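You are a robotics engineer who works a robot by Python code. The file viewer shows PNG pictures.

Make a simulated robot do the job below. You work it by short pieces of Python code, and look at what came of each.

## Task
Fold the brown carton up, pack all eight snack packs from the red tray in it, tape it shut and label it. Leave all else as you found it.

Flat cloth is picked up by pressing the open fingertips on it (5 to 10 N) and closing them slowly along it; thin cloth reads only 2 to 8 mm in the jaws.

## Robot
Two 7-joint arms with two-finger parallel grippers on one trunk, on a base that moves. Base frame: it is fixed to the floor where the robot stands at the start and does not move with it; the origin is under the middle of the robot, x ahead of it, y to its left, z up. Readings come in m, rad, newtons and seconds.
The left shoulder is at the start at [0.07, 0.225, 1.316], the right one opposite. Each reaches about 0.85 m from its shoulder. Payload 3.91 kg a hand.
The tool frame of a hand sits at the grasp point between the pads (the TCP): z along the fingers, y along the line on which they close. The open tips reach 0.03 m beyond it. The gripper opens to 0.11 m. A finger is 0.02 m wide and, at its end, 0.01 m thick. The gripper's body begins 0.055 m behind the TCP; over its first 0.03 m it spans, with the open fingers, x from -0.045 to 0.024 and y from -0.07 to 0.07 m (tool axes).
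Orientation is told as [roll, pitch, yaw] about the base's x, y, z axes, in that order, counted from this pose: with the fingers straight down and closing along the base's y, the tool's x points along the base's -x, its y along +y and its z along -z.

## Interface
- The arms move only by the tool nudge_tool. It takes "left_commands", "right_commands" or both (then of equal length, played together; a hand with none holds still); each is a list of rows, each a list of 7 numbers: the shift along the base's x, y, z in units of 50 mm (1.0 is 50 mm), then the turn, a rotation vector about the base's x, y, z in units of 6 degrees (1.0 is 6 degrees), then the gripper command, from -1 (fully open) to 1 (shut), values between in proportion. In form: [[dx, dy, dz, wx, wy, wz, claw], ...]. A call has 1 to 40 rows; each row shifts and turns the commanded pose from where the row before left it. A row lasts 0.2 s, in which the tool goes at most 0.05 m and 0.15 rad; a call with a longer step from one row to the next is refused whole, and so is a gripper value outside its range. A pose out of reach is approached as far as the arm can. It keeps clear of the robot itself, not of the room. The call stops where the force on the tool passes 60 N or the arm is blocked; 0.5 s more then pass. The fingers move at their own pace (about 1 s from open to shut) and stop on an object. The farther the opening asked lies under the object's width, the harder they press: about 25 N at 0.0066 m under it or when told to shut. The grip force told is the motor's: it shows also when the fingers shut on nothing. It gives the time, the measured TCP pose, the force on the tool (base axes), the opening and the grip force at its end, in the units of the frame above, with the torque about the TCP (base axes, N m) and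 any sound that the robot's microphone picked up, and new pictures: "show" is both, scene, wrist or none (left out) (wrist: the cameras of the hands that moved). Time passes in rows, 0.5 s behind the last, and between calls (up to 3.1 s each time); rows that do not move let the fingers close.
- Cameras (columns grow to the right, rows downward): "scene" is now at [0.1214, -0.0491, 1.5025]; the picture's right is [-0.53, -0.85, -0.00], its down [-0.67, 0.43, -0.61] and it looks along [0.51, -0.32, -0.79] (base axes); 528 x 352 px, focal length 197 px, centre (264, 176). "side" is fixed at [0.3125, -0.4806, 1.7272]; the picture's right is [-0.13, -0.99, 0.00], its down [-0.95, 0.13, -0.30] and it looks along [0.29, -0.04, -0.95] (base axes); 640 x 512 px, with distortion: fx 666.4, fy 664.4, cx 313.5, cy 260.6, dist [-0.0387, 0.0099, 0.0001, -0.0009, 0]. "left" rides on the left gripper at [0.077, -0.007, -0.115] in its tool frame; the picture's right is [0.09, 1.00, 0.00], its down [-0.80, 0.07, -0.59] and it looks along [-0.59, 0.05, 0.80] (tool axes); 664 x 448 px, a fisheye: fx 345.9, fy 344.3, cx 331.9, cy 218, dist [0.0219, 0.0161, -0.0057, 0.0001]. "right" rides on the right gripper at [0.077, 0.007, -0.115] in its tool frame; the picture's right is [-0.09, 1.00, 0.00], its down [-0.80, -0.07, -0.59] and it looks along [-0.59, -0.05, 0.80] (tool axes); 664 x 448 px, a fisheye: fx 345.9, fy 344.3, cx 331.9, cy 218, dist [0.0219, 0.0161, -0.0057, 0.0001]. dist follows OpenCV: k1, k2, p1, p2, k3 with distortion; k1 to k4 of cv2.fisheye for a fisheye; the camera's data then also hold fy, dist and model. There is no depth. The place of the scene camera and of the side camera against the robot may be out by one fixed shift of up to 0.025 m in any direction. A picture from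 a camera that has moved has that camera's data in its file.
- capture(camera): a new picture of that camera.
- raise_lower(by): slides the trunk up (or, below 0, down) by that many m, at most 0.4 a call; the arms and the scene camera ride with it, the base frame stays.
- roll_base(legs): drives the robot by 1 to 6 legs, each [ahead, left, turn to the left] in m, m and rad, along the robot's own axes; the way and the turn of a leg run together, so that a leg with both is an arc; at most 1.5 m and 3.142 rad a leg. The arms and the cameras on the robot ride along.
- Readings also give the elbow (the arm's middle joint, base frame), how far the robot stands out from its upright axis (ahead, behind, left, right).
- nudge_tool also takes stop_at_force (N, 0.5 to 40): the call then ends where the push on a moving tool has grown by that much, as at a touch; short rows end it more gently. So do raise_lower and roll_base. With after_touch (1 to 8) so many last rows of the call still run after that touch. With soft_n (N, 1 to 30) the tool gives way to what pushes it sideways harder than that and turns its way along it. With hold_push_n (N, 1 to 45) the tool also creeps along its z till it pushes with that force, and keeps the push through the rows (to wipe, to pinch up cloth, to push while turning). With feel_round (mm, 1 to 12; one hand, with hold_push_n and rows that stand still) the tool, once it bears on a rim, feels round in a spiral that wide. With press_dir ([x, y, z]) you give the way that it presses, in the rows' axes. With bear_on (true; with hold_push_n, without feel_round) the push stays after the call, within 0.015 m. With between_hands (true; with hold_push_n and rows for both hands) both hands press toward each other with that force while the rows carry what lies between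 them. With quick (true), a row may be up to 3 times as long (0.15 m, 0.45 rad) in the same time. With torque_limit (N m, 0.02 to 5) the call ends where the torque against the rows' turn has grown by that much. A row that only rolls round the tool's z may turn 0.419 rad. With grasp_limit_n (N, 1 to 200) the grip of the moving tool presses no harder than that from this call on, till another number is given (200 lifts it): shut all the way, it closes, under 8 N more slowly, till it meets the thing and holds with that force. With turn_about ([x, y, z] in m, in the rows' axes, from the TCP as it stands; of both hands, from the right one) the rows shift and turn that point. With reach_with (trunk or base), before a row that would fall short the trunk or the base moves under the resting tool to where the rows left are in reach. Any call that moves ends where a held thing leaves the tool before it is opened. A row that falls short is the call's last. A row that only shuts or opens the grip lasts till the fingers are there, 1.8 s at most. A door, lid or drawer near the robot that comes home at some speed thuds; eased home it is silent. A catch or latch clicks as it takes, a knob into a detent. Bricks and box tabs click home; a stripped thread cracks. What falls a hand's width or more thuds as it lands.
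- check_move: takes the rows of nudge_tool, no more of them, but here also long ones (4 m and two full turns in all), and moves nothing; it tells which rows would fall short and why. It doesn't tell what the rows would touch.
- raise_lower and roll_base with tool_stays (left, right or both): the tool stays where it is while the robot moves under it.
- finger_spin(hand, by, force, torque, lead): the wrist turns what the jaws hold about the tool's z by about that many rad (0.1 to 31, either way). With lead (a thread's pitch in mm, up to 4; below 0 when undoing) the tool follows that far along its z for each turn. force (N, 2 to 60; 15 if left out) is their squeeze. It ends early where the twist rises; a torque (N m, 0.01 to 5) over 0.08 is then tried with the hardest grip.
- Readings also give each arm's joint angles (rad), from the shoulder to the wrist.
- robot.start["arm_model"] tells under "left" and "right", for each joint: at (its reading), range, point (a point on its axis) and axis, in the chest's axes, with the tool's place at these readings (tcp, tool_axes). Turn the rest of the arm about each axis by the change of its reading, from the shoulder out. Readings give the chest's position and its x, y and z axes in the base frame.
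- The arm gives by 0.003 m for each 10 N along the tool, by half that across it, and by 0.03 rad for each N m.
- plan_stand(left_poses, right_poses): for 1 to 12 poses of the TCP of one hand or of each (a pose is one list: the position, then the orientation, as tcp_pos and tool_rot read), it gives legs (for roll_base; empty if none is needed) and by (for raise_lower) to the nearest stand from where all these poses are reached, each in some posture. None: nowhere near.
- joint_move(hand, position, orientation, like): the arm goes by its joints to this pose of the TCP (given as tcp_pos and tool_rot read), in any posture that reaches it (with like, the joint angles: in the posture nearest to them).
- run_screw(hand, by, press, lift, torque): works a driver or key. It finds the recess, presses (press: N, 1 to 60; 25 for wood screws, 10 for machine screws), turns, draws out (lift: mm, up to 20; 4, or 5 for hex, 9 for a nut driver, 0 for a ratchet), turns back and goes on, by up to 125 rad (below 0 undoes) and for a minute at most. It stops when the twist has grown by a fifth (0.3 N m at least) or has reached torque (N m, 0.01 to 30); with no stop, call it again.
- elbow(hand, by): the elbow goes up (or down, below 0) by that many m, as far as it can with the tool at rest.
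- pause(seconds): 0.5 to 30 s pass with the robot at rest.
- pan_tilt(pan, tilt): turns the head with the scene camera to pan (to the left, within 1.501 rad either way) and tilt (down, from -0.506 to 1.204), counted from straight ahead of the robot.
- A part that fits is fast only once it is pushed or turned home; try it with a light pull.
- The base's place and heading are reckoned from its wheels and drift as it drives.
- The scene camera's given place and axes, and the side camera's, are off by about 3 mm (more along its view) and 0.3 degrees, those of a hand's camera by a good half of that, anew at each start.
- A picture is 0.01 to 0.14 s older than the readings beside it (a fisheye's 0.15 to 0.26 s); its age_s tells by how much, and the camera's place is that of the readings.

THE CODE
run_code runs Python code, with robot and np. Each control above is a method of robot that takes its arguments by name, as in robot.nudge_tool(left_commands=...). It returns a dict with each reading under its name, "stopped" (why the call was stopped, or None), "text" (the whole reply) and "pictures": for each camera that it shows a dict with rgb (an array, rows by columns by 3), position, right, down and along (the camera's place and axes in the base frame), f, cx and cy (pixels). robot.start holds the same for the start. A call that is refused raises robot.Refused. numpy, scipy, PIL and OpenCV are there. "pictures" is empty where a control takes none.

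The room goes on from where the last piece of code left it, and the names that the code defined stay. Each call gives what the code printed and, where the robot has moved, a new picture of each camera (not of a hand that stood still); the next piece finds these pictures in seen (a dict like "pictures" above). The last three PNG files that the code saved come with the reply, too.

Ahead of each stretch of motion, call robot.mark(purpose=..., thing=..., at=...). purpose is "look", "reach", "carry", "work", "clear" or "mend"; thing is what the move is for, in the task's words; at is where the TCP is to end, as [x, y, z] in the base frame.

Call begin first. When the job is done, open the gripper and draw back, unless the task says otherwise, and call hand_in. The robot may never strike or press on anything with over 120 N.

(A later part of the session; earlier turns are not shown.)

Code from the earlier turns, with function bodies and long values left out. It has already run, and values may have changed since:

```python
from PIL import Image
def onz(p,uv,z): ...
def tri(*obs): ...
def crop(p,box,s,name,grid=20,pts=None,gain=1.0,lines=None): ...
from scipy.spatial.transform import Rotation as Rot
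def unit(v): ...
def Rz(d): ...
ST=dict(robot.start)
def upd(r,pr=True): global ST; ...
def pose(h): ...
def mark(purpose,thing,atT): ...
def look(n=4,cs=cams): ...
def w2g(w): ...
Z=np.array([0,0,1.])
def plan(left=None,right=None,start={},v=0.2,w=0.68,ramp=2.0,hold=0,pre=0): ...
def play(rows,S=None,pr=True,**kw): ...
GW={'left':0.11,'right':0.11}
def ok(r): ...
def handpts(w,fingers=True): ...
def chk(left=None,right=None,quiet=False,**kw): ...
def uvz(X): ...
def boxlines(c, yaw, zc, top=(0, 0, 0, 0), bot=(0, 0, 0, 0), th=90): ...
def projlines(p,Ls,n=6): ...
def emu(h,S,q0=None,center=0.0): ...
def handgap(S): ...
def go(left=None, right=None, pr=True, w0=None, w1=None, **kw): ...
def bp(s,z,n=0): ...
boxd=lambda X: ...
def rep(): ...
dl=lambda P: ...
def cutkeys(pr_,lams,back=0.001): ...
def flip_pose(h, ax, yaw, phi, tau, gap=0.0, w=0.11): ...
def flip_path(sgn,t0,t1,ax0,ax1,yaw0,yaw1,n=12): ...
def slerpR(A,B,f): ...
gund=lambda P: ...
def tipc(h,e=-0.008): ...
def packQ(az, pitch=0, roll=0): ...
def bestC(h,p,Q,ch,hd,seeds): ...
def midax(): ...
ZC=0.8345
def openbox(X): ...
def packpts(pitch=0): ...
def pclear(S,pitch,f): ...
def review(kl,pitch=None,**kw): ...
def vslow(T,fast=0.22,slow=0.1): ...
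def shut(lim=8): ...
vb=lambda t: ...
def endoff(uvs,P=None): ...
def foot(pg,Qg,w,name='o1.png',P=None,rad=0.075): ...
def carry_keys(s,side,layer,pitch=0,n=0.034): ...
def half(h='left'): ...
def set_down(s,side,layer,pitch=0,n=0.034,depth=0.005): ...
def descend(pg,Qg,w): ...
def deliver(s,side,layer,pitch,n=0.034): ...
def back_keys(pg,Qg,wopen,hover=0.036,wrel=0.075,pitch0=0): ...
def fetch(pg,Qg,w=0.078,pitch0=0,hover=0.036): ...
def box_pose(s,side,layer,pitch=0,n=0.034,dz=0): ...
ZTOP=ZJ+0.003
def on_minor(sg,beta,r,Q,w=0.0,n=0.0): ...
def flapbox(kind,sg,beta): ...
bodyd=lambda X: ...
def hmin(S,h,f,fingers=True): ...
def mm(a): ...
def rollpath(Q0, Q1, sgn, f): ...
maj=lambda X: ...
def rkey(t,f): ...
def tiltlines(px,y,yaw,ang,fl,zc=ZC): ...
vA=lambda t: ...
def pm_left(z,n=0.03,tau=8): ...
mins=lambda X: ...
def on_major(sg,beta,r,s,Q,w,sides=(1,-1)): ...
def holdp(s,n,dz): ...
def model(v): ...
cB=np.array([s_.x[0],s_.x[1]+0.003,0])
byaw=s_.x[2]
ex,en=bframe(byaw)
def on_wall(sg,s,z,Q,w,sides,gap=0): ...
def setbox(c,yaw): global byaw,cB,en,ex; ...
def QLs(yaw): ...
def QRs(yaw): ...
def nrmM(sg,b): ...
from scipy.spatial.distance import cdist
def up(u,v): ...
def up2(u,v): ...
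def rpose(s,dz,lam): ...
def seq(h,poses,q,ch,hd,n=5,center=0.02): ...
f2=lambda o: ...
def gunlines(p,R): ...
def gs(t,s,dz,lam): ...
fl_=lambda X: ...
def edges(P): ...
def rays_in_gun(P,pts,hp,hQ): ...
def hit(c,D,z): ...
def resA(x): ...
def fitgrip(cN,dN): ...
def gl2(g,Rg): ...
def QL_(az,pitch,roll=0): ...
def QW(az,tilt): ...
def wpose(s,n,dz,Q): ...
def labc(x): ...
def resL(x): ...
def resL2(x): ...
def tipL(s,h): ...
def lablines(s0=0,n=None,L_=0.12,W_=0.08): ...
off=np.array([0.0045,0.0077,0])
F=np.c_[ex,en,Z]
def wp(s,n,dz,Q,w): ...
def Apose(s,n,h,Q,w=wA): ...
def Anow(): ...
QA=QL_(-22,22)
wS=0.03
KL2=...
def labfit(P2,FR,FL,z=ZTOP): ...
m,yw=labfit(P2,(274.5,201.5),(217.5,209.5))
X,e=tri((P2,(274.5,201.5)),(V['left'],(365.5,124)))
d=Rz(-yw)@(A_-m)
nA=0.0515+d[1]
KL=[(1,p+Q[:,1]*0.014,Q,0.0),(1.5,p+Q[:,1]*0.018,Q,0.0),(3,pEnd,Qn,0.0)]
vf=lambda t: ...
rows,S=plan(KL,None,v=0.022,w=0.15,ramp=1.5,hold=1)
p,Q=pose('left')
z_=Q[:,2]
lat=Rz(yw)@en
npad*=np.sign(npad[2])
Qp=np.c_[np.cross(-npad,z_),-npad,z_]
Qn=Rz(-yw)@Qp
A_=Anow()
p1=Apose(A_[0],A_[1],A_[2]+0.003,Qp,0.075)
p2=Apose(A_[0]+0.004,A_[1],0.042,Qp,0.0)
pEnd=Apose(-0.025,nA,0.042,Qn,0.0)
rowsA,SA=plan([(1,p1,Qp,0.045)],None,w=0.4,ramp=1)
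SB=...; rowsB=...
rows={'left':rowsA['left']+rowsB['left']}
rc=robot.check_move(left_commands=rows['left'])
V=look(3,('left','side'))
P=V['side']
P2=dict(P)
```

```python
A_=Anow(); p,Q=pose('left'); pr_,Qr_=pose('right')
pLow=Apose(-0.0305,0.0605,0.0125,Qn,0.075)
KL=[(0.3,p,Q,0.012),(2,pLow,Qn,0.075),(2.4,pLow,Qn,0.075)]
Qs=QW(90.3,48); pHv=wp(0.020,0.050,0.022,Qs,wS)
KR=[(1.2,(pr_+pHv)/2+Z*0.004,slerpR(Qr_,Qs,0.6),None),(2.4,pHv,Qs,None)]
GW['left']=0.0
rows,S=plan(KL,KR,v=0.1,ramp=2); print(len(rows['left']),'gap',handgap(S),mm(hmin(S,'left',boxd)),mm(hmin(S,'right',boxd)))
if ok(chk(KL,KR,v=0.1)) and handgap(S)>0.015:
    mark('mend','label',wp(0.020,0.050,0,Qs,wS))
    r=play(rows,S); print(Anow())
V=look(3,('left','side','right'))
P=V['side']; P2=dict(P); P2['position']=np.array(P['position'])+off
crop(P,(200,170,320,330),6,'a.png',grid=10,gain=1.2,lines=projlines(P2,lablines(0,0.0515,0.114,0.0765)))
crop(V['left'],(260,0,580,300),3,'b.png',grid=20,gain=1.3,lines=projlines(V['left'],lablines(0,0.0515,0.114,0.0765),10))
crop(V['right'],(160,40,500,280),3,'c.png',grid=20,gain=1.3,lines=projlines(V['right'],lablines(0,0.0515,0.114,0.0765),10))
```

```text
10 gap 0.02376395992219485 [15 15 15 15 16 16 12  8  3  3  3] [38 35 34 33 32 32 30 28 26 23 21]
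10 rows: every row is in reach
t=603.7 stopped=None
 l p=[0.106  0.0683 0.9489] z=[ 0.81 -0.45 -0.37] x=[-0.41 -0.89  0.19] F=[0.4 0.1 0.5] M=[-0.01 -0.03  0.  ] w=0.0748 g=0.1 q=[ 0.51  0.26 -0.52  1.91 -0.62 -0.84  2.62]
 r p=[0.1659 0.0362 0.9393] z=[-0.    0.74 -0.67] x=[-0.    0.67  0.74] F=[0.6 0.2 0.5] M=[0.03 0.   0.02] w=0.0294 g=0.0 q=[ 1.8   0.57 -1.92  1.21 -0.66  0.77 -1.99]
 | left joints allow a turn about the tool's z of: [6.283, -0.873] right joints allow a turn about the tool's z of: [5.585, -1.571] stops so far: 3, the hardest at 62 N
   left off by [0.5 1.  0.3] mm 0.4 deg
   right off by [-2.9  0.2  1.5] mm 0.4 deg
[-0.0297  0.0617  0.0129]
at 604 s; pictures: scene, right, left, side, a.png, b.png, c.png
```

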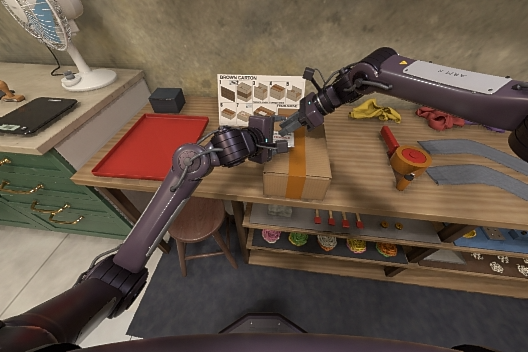

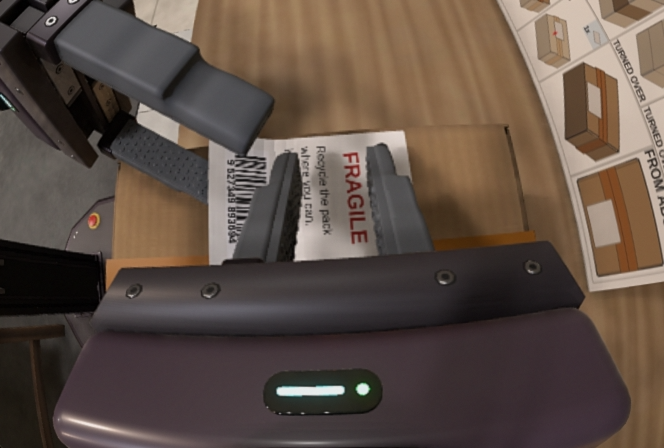

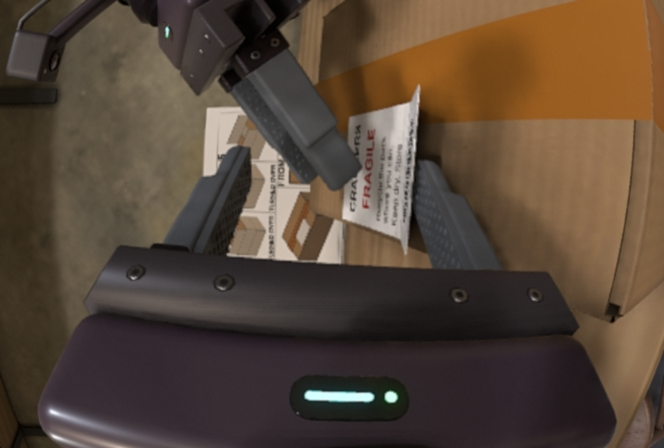

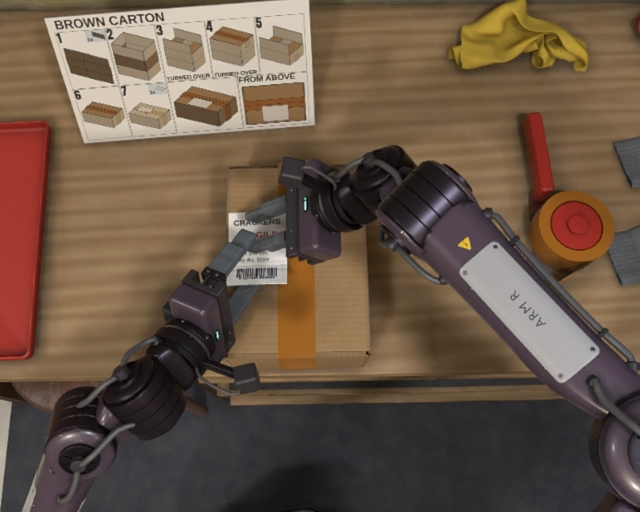

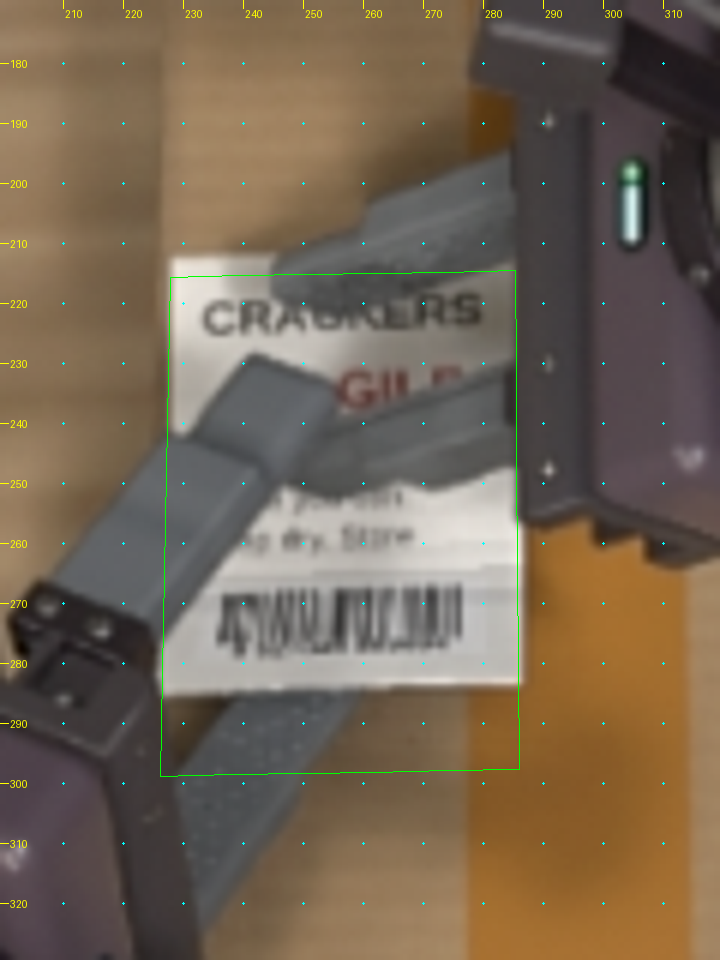

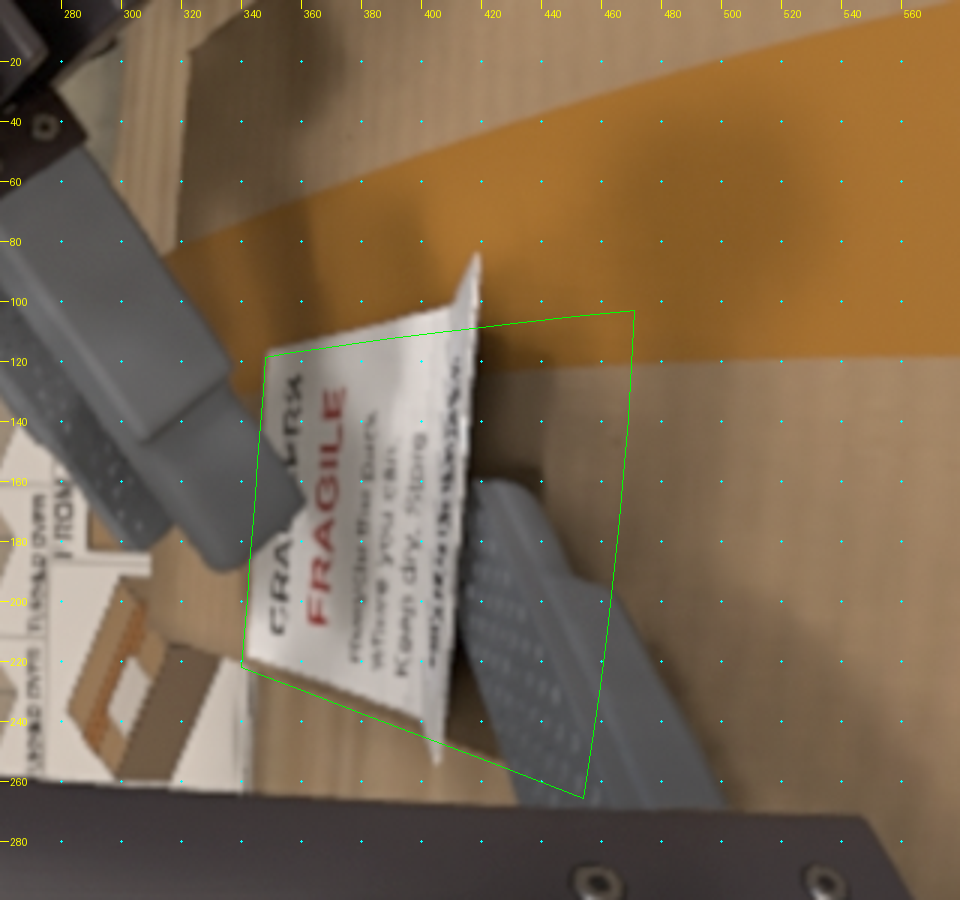

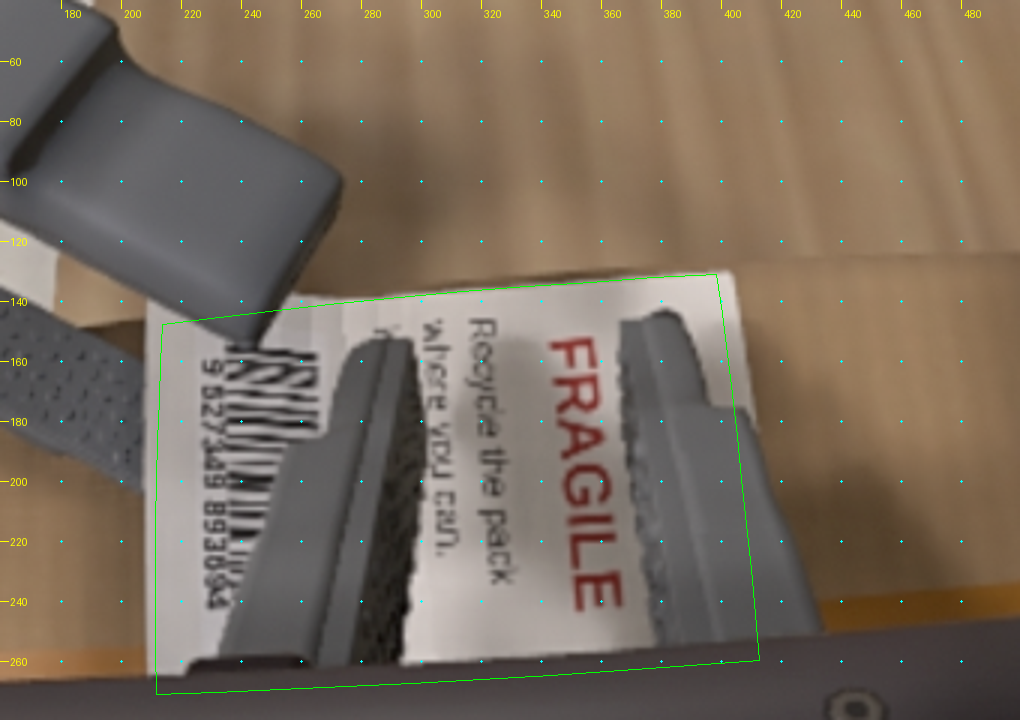

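```python
pPress=wp(0.020,0.0505,-0.0055,Qs,wS)
mark('work','label',pPress)
r=go(None,[(1,pPress+Z*0.012,Qs,None),(2,pPress,Qs,None)],v=lambda t:0.04 if t<1 else 0.018,ramp=1,hold=4)
print('right dz',mm(pose('right')[0]-wp(0.020,0.0505,0,Qs,wS)),Anow()); print([l for l in r['text'].split('\n') if 'mean' in l or 'heard' in l])
V=look(3,('left','side','right'))
P=V['side']; P2=dict(P); P2['position']=np.array(P['position'])+off
crop(P,(200,170,320,330),6,'a.png',grid=10,gain=1.2,lines=projlines(P2,lablines(0,0.0515,0.114,0.0765)))
crop(V['left'],(300,60,520,290),4.2,'b.png',grid=20,gain=1.3)
```

```text
t=605.8 stopped=None
 l p=[0.1057 0.0685 0.9487] z=[ 0.81 -0.45 -0.37] x=[-0.41 -0.89  0.19] F=[-0.3 -0.1  0.1] M=[ 0.02 -0.02  0.01] w=0.0748 g=0.0 q=[ 0.51  0.26 -0.52  1.91 -0.62 -0.84  2.62]
 r p=[0.1692 0.0372 0.912 ] z=[-0.    0.75 -0.66] x=[-0.    0.66  0.75] F=[-0.3  0.2  5.3] M=[0.1  0.08 0.  ] w=0.0295 g=0.1 q=[ 1.74  0.56 -1.92  1.18 -0.62  0.76 -2.01]
 | right joints allow a turn about the tool's z of: [5.585, -1.571] stops so far: 3, the hardest at 62 N
   right off by [0.4 0.7 1.7] mm 0.6 deg
right dz [ 0  1 -4] [-0.03    0.0618  0.0127]
['left_mean force: [-0.37, 0.2, -0.34]', 'right_mean force: [-0.03, -0.25, 5.09]']
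at 606 s; pictures: scene, right, side, a.png, b.png
```

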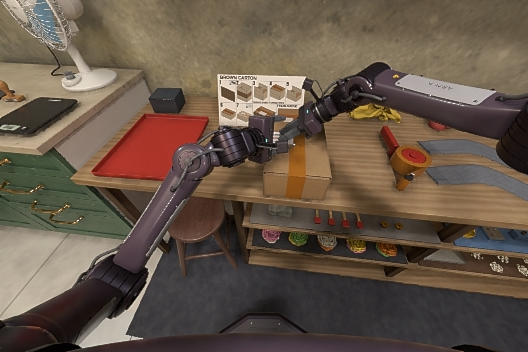

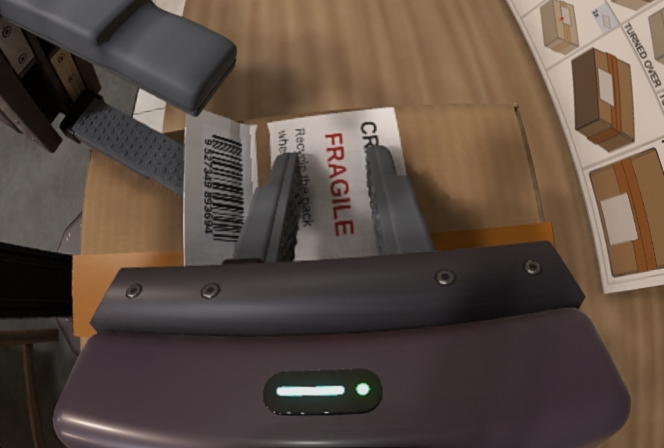

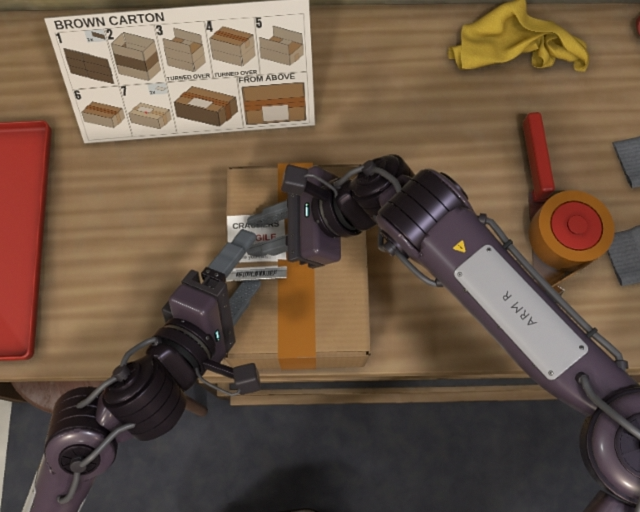

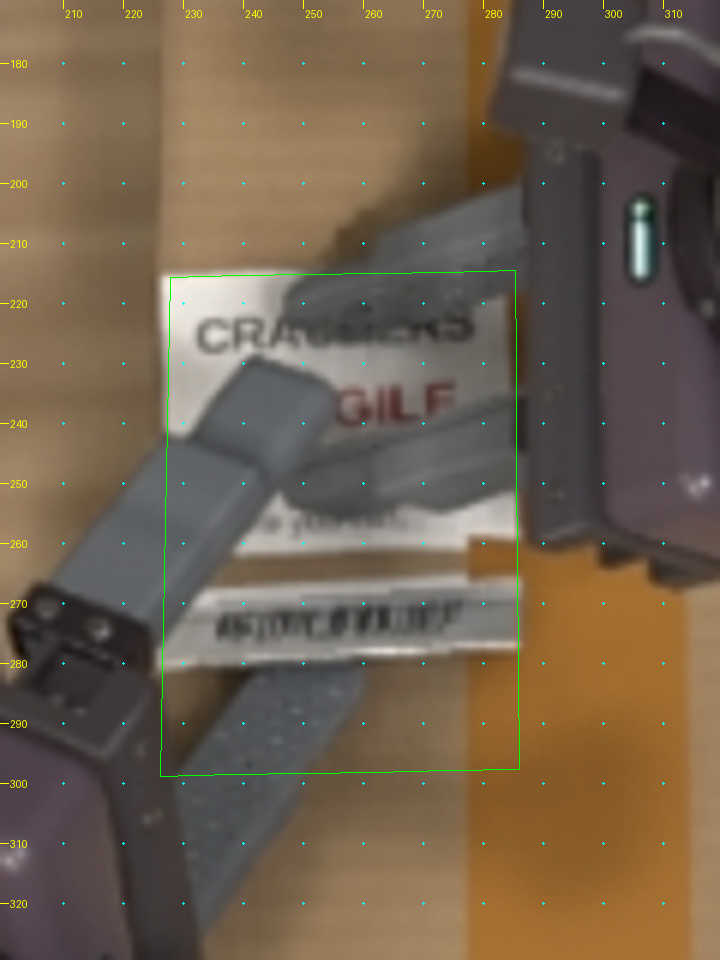

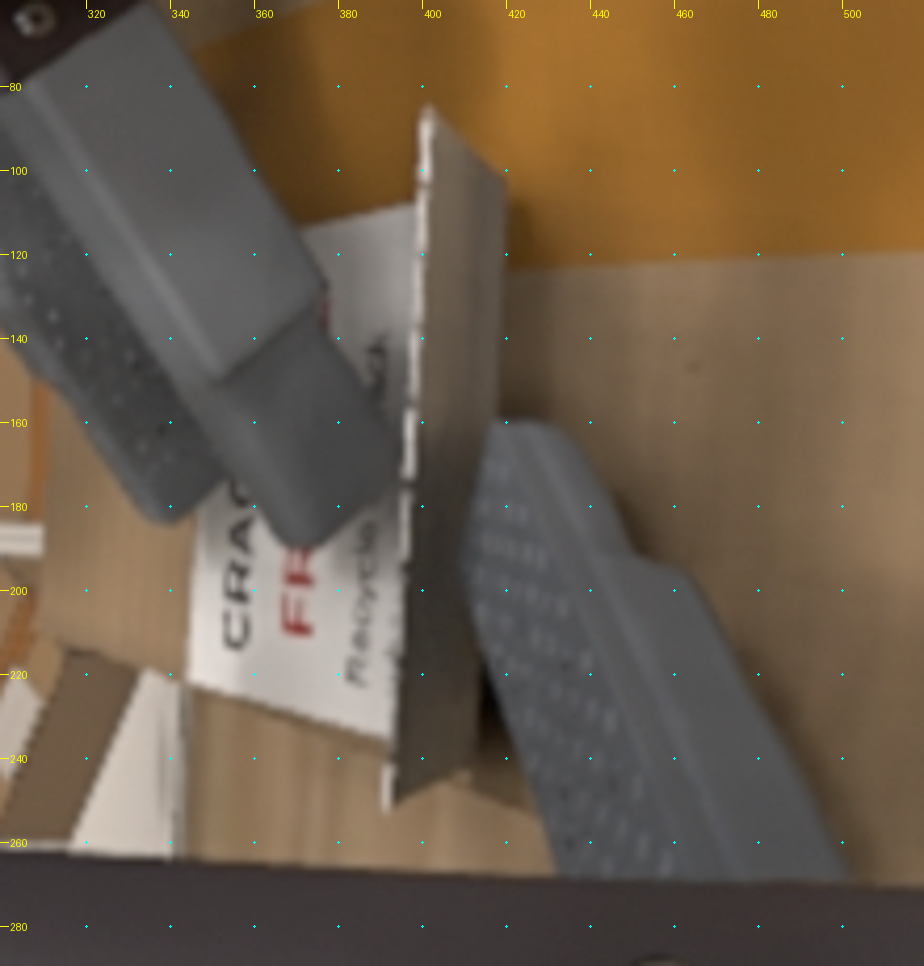

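```python
g=w2g(wS)
mark('work','label',pPress)
r=upd(robot.nudge_tool(right_commands=[[0,0,-0.025,0,0,0,g],[0,0,-0.02,0,0,0,g]]+[[0,0,0,0,0,0,g]]*4,hold_push_n=12,press_dir=[0,0,-1],bear_on=True))
print('right dz',mm(pose('right')[0]-wp(0.020,0.0505,0,Qs,wS)))
if ST['right_force'][2]>8:
    p,Q=pose('left'); mark('clear','label',p-ex*0.03)
    r=go([(1,p-ex*0.012-Z*0.0005,Q,None),(2,p-ex*0.026+en*0.003,Q,None)],None,v=0.015,ramp=1,stop_at_force=9); print(Anow())
    print('right dz',mm(pose('right')[0]-wp(0.020,0.0505,0,Qs,wS)))
V=look(3,('left','side','right'))
P=V['side']; P2=dict(P); P2['position']=np.array(P['position'])+off
crop(P,(200,170,320,330),6,'a.png',grid=10,gain=1.2,lines=projlines(P2,lablines(0,0.0515,0.114,0.0765)))
crop(V['left'],(300,60,520,290),4.2,'b.png',grid=20,gain=1.3)
```

```text
t=607.2 stopped=None
 l p=[0.1046 0.0678 0.9484] z=[ 0.81 -0.45 -0.37] x=[-0.41 -0.89  0.19] F=[0.6 0.2 0.1] M=[-0.01 -0.03 -0.04] w=0.0748 g=0.0 q=[ 0.51  0.26 -0.52  1.91 -0.62 -0.84  2.62]
 r p=[0.1692 0.0376 0.9118] z=[ 0.    0.75 -0.66] x=[-0.01  0.66  0.75] F=[-0.4 -0.9 12.2] M=[0.17 0.18 0.01] w=0.0295 g=0.1 q=[ 1.74  0.56 -1.92  1.18 -0.61  0.76 -2.01]
 | right joints allow a turn about the tool's z of: [5.585, -1.571] stops so far: 3, the hardest at 62 N
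right dz [ 0  1 -4]
t=609.9 stopped=None
 l p=[0.0799 0.0711 0.9467] z=[ 0.81 -0.45 -0.37] x=[-0.41 -0.89  0.19] F=[-0.6 -0.3  0.2] M=[0.   0.   0.01] w=0.0748 g=0.1 q=[ 0.45  0.28 -0.5   2.   -0.63 -0.87  2.63]
 r p=[0.1692 0.0377 0.9118] z=[ 0.    0.75 -0.66] x=[-0.01  0.66  0.75] F=[-0.3  0.3 11.5] M=[ 0.2   0.18 -0.01] w=0.0294 g=0.0 q=[ 1.74  0.56 -1.92  1.18 -0.61  0.76 -2.01]
 | left joints allow a turn about the tool's z of: [6.283, -0.873] stops so far: 3, the hardest at 62 N
   left off by [ 1.3  0.4 -1.7] mm 0.0 deg
[-0.0558  0.0646  0.0107]
right dz [ 0  1 -4]
at 610 s; pictures: scene, left, side, a.png, b.png
```

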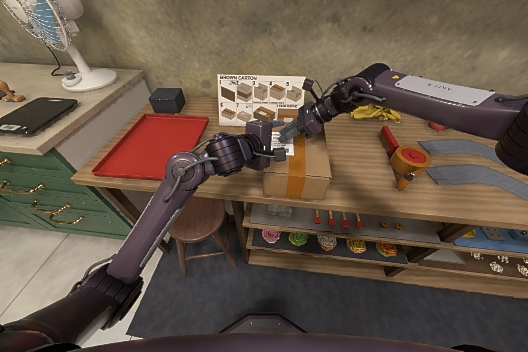

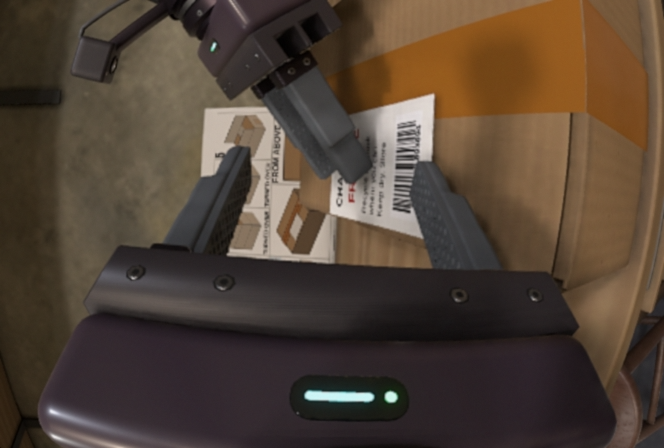

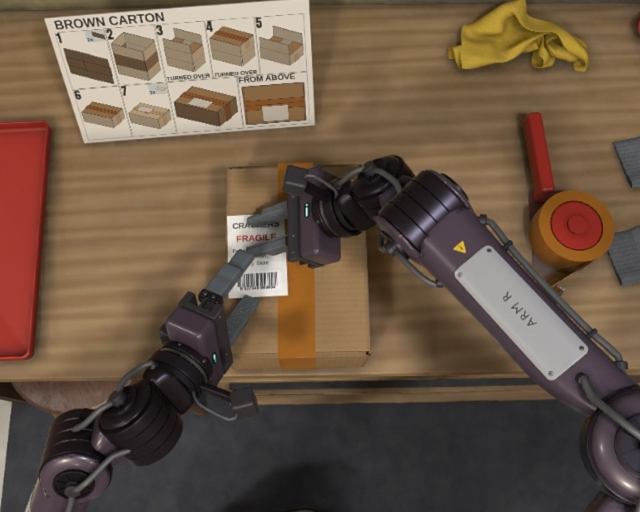

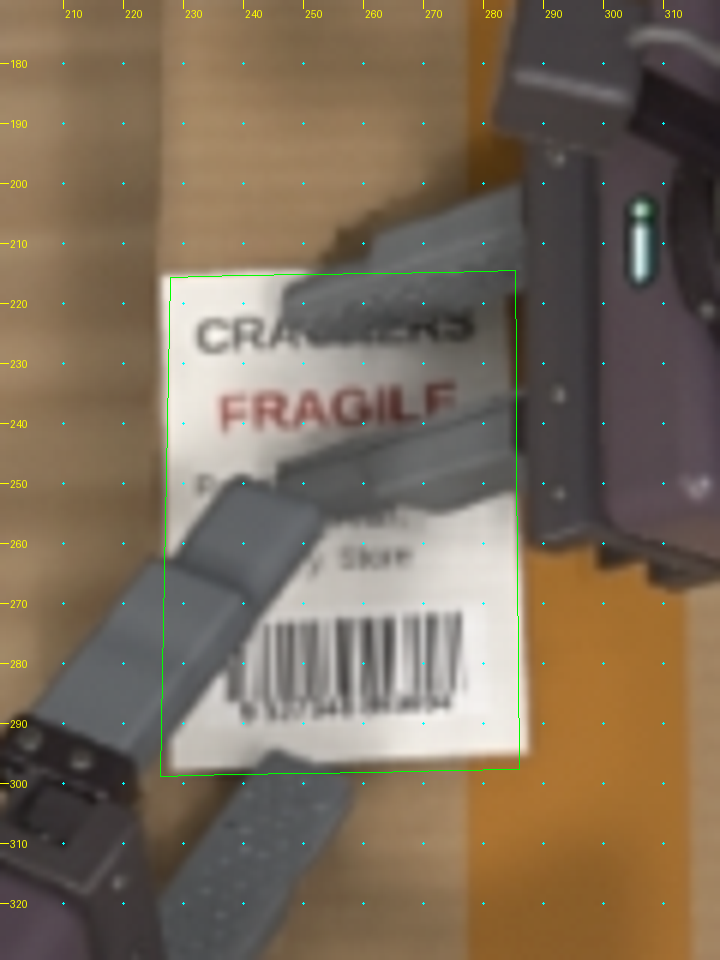

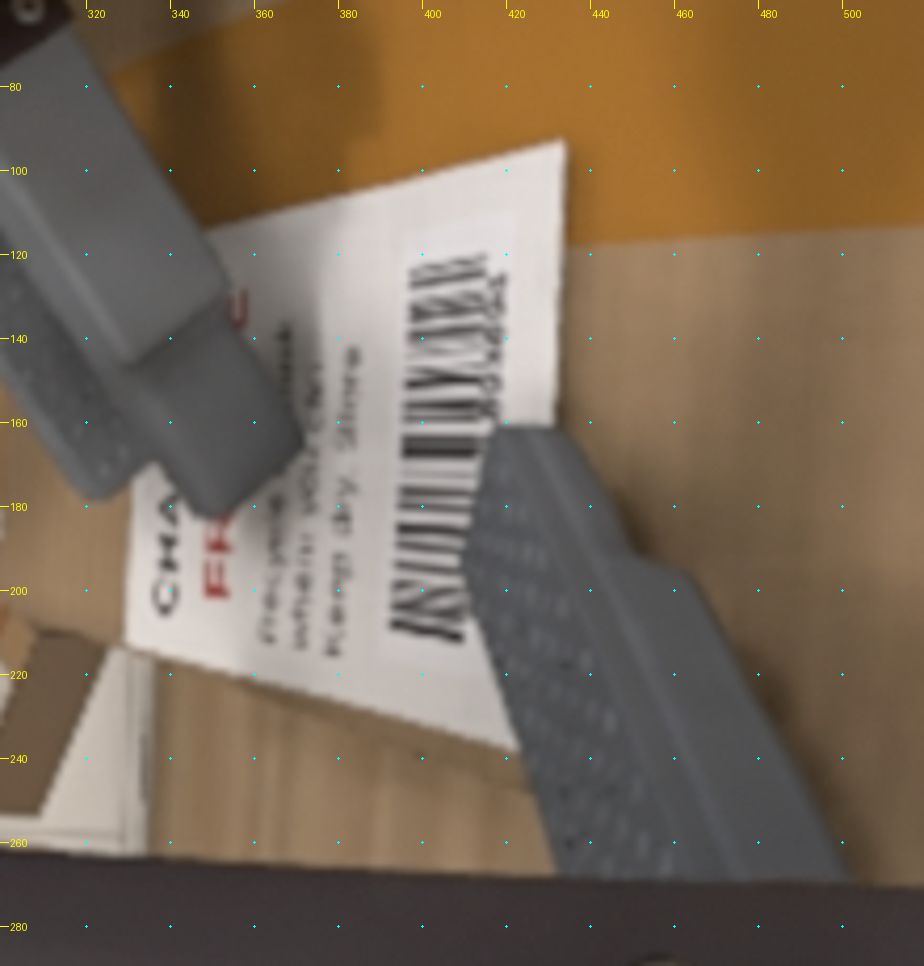

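```python
p,Q=pose('left'); A_=Anow()
KL=[(1,Apose(-0.095,0.071,0.014,Q),Q,None),(1.6,Apose(-0.110,0.074,0.011,Q),Q,None),(2.3,Apose(-0.111,0.074,0.0025,Q),Q,None)]
vf=lambda t:0.07 if t<1.6 else 0.02
rowsL,SL=plan(KL,None,v=vf,ramp=1.5,hold=1); print(mm(hmin(SL,'left',boxd)),f2(emu('left',SL['left'])))
pr_,Qr_=pose('right'); zc=pr_[2]
def wq(s,n): q_=wp(s,n,0,Qs,wS); q_[2]=zc; return q_
KR=[(0.5,wq(0.027,0.070),None,None),(0.9,wq(0.018,0.078),None,None),(1.8,wq(-0.021,0.078),None,None),(2.2,wq(-0.029,0.068),None,None),(2.9,wq(-0.029,0.035),None,None),(3.3,wq(-0.020,0.026),None,None),(4.3,wq(0.027,0.026),None,None)]
rowsR,SR=plan(None,KR,v=0.055,ramp=2)
PLn=KL[-1][1]+handpts(0.075)@Q.T; g_=hmin(SR,'right',lambda X:cdist(X,PLn).min(1)); print(len(rowsR['right']),mm(g_).min())
good=ok(chk(KL,None,v=vf)) and ok(chk(None,KR,v=0.055)) and g_.min()>0.012
if good:
    mark('work','brown carton',KL[-1][1])
    r=play(rowsL,SL); print(Anow())
```

```text
[ 2  3  4  5  4  0 -4 -7 -7] 0.000/0.36 0.000/0.34 0.000/0.32 0.000/0.31 0.000/0.30 0.000/0.30 0.000/0.30 0.000/0.30
18 20
8 rows: every row is in reach
18 rows: every row is in reach
t=611.8 stopped=None
 l p=[0.0265 0.0812 0.9405] z=[ 0.81 -0.45 -0.37] x=[-0.41 -0.89  0.19] F=[ 2.5 -0.1  2.1] M=[-0.   -0.14  0.  ] w=0.0743 g=0.0 q=[ 0.26  0.33 -0.45  2.2  -0.62 -0.91  2.6 ]
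 r p=[0.1693 0.0372 0.9117] z=[-0.    0.76 -0.66] x=[-0.01  0.66  0.76] F=[ 0.2  0.2 13.7] M=[0.2  0.19 0.02] w=0.0295 g=0.3 q=[ 1.73  0.56 -1.92  1.18 -0.61  0.76 -2.01]
 | left joints allow a turn about the tool's z of: [6.283, -0.873] stops so far: 3, the hardest at 62 N
   left off by [1.9 1.  1.9] mm 0.1 deg
[-0.1089  0.0749  0.0048]
at 612 s; pictures: scene, left, side
```

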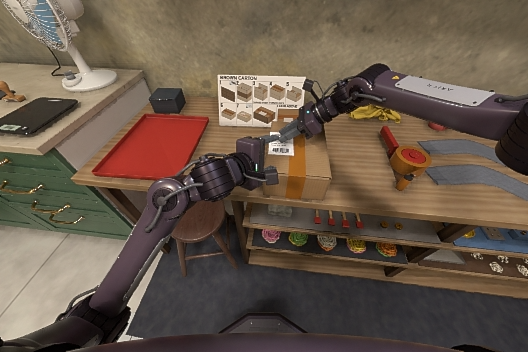

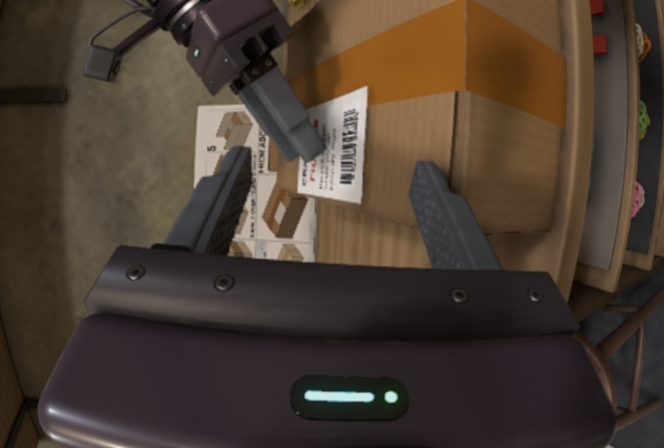

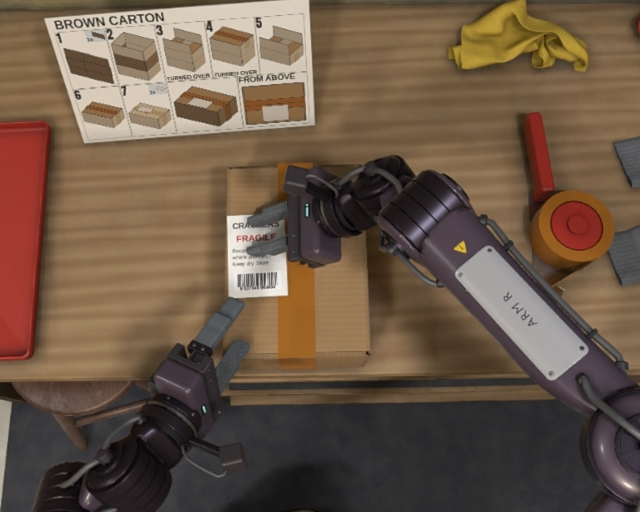

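```python
p,Q=pose('left'); pr_,Qr_=pose('right')
KL=[(0.5,p-Z*0.003,Q,None),(2,p-Z*0.003,Q,None)]
KR=[(0.5,pr_+Z*0.0015,Qr_,None),(2,pr_+Z*0.0015-en*0.022+ex*0.005,Qr_,None)]
mark('work','label',KR[-1][1])
r=go(KL,KR,v=lambda t:0.01 if t<0.5 else 0.04,ramp=1,hold=1)
V=look(3,('side',))
P=V['side']; P2=dict(P); P2['position']=np.array(P['position'])+off
crop(P,(200,150,380,375),4.4,'a.png',grid=0,gain=1.2,lines=projlines(P2,lablines(0,0.0515,0.114,0.0765))+projlines(P2,boxlines(cB,byaw,ZC,None,None)))
```

```text
t=613.3 stopped=None
 l p=[0.0256 0.0803 0.938 ] z=[ 0.81 -0.45 -0.37] x=[-0.41 -0.89  0.19] F=[ 0.5 -0.   6.4] M=[-0.01 -0.01  0.03] w=0.0738 g=0.0 q=[ 0.26  0.33 -0.46  2.2  -0.6  -0.91  2.58]
 r p=[0.1752 0.0139 0.9123] z=[ 0.    0.75 -0.66] x=[-0.01  0.66  0.75] F=[-0.8  1.1 12.7] M=[ 0.22  0.12 -0.03] w=0.0295 g=0.1 q=[ 1.74  0.6  -1.94  1.17 -0.61  0.8  -2.04]
 | left joints allow a turn about the tool's z of: [6.283, -0.873] right joints allow a turn about the tool's z of: [5.585, -1.571] stops so far: 3, the hardest at 62 N
   left off by [-0.9 -0.9  0.5] mm 0.2 deg
   right off by [ 0.8 -1.3 -0.9] mm 0.1 deg
at 613 s; pictures: scene, right, side, a.png
```

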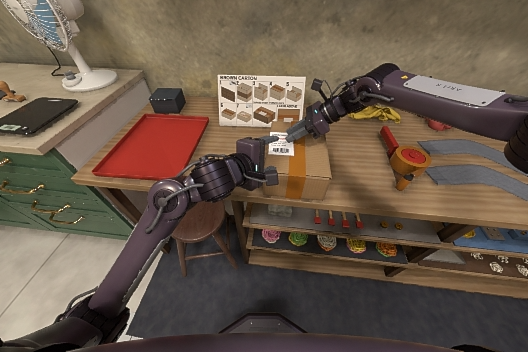

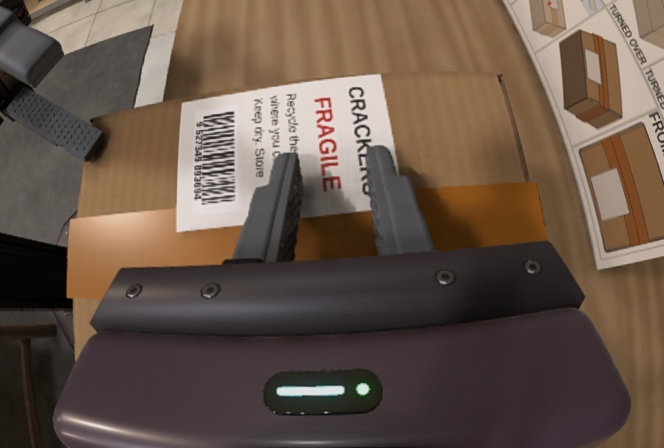

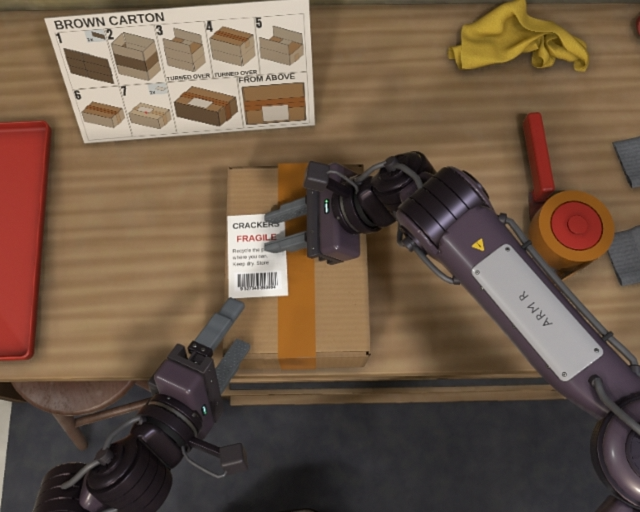

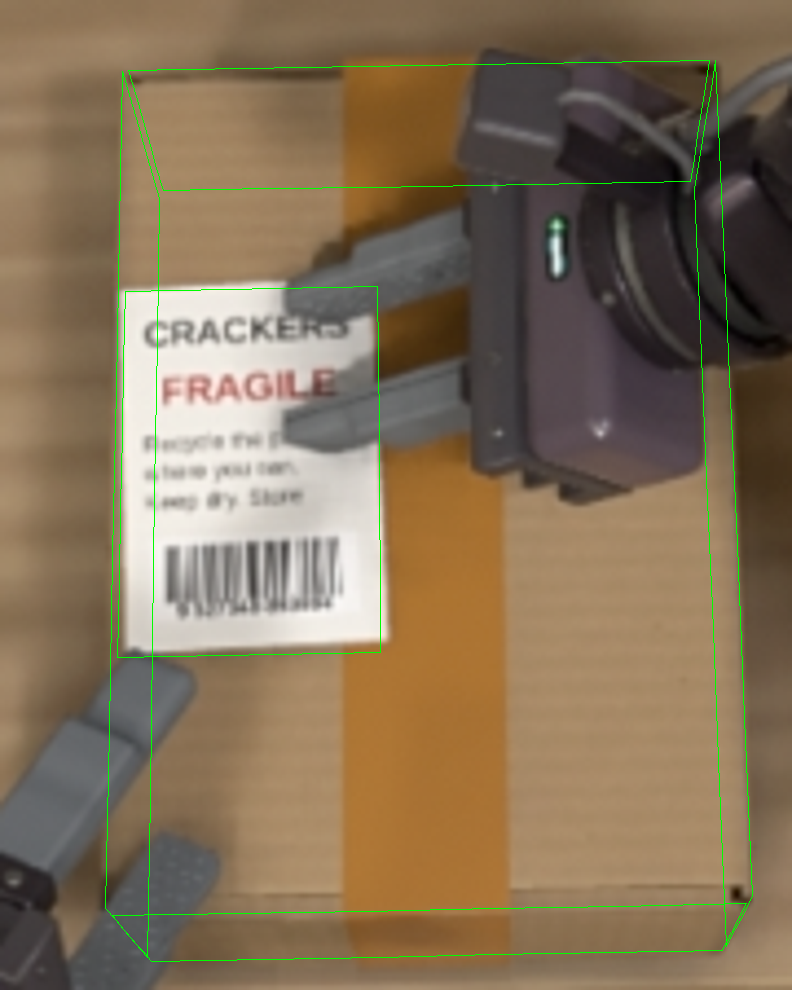

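```python
pr_,Qr_=pose('right'); zc=pr_[2]
def wq(s,n,dz=0): q_=wp(s,n,0,Qs,wS); q_[2]=zc+dz; return q_
KR=[(1.0,wq(-0.020,0.027,0.0004),None,None),(1.4,wq(-0.029,0.036,0.0008),None,None),(2.1,wq(-0.029,0.068,0.0016),None,None),(2.5,wq(-0.020,0.077,0.0018),None,None),(3.5,wq(0.027,0.077,0.0018),None,None)]
rowsR,SR=plan(None,KR,v=0.05,ramp=2)
p,Q=pose('left'); PLn=p+handpts(0.075)@Q.T; g_=hmin(SR,'right',lambda X:cdist(X,PLn).min(1)); print(len(rowsR['right']),mm(g_).min())
if ok(chk(None,KR,v=0.05)) and g_.min()>0.012:
    mark('work','label',KR[-1][1])
    r=play(rowsR,SR,hold_push_n=10,press_dir=[0,0,-1])
V=look(3,('side','left'))
P=V['side']; P2=dict(P); P2['position']=np.array(P['position'])+off
crop(P,(200,150,380,375),4.4,'a.png',grid=0,gain=1.2,lines=projlines(P2,boxlines(cB,byaw,ZC,None,None)))
crop(V['left'],(260,40,480,260),4.2,'b.png',grid=0,gain=1.3)
```

```text
17 22
17 rows: every row is in reach
t=617.1 stopped=None
 l p=[0.0256 0.0804 0.938 ] z=[ 0.81 -0.45 -0.36] x=[-0.41 -0.89  0.19] F=[-0.9  0.1  6.7] M=[ 0.02 -0.05  0.03] w=0.0738 g=0.0 q=[ 0.26  0.33 -0.46  2.2  -0.6  -0.91  2.59]
 r p=[0.1748 0.062  0.9123] z=[-0.    0.75 -0.66] x=[-0.01  0.66  0.75] F=[ 0.9  1.  10.2] M=[ 0.15  0.11 -0.04] w=0.0295 g=0.1 q=[ 1.72  0.49 -1.9   1.12 -0.61  0.76 -1.99]
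 | right joints allow a turn about the tool's z of: [5.585, -1.571] stops so far: 3, the hardest at 62 N
   right off by [-0.9 -1.1 -1.8] mm 0.3 deg
at 617 s; pictures: scene, right, side, a.png, b.png
```

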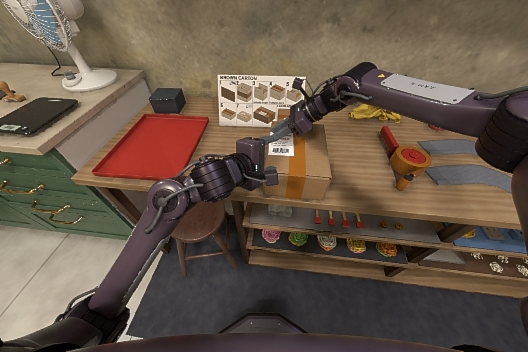

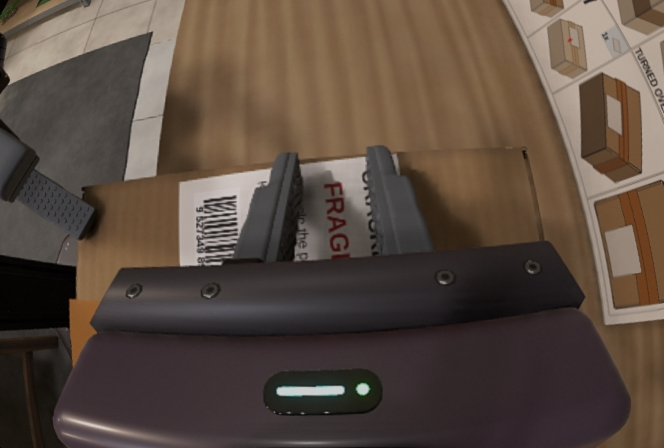

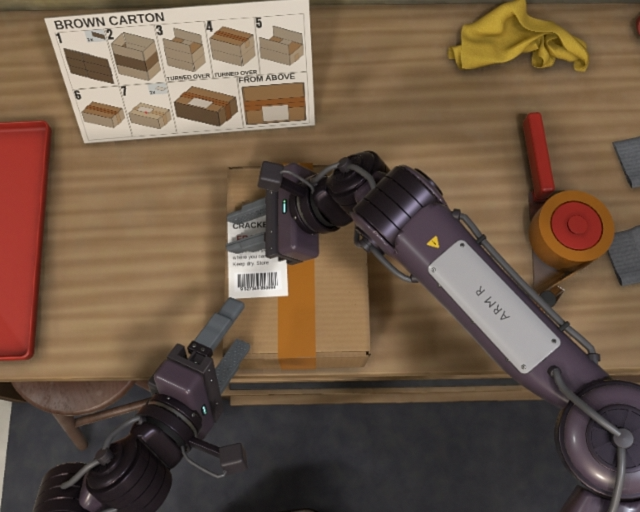

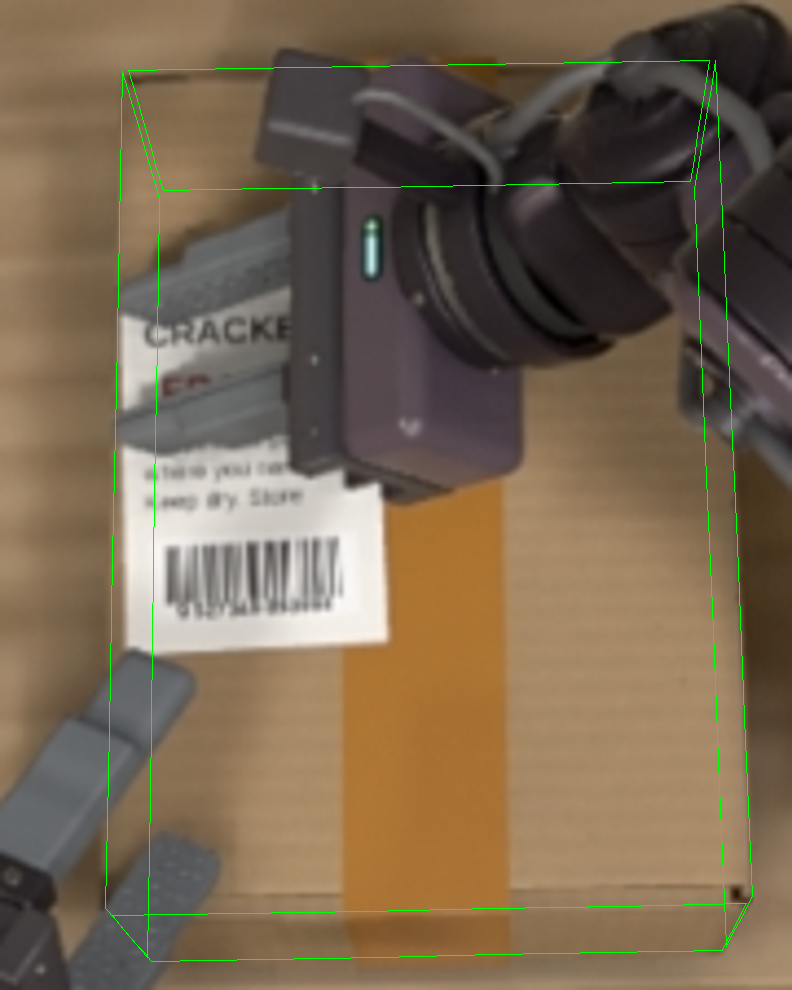

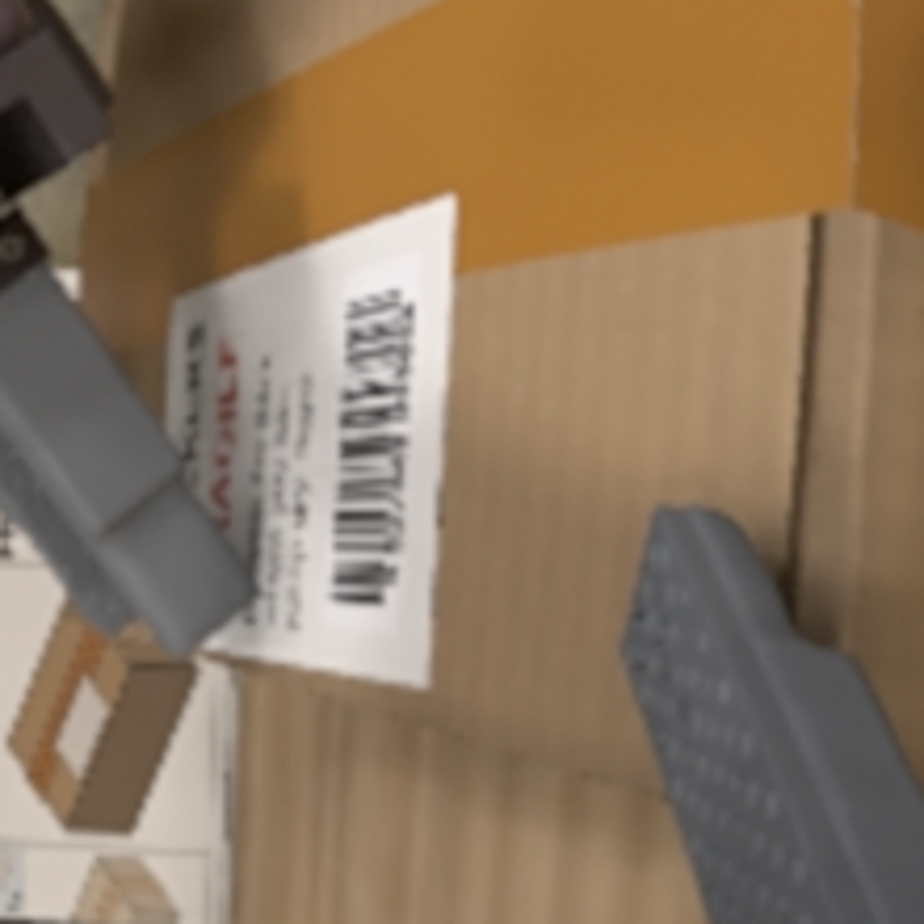

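```python
p,Q=pose('left'); pr_,Qr_=pose('right')
KL=[(0.7,p+Z*0.025+en*0.008,Q,None),(2.5,np.array([0.06,0.25,1.02]),Rz(-8)@Q,0.09)]
KR=[(0.7,pr_+Z*0.03-en*0.008,Qr_,0.035),(2.5,np.array([0.13,-0.16,1.03]),Rz(-12)@Qr_,0.09)]
rows,S=plan(KL,KR,v=0.17,ramp=2); print(handgap(S),mm(hmin(S,'left',boxd)),mm(hmin(S,'right',boxd)))
if ok(chk(KL,KR,v=0.17)):
    mark('clear','brown carton',KR[-1][1])
    r=play(rows,S)
V=look(6,('side','scene'))
P=V['side']; crop(P,(190,140,400,390),4,'a.png',grid=0,gain=1.15)
crop(V['scene'],(60,50,528,260),2.6,'b.png',grid=0,gain=1.1)
st0=robot.start['pictures']['side']['rgb']
Image.fromarray(np.hstack([st0,P['rgb']])).save('c.png')
```

```text
0.045639463339276744 [ -7   7  27  42  56  74  95 117 139 151] [ -4  13  40  57  70  81  91 100 113 121]
9 rows: every row is in reach
t=619.7 stopped=None
 l p=[0.0599 0.2498 1.02  ] z=[ 0.74 -0.56 -0.37] x=[-0.53 -0.82  0.19] F=[-0.5  0.  -0.2] M=[ 0.01 -0.03  0.  ] w=0.0891 g=0.0 q=[ 0.55  0.58  0.02  1.99 -1.31 -0.33  2.98]
 r p=[ 0.1301 -0.1608  1.0261] z=[ 0.15  0.73 -0.67] x=[0.13 0.65 0.75] F=[ 0.6 -0.7  0.2] M=[ 0.03  0.03 -0.06] w=0.0927 g=0.0 q=[ 2.11  1.08 -1.98  1.47 -0.94  0.82 -2.09]
 | left joints allow a turn about the tool's z of: [6.283, 0.0] right joints allow a turn about the tool's z of: [5.236, -1.222] stops so far: 3, the hardest at 62 N
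   left off by [-0.1 -0.2  0. ] mm 0.4 deg
   right off by [ 0.1 -0.8 -3.9] mm 0.7 deg
at 620 s; pictures: scene, right, left, side, a.png, b.png, c.png
```

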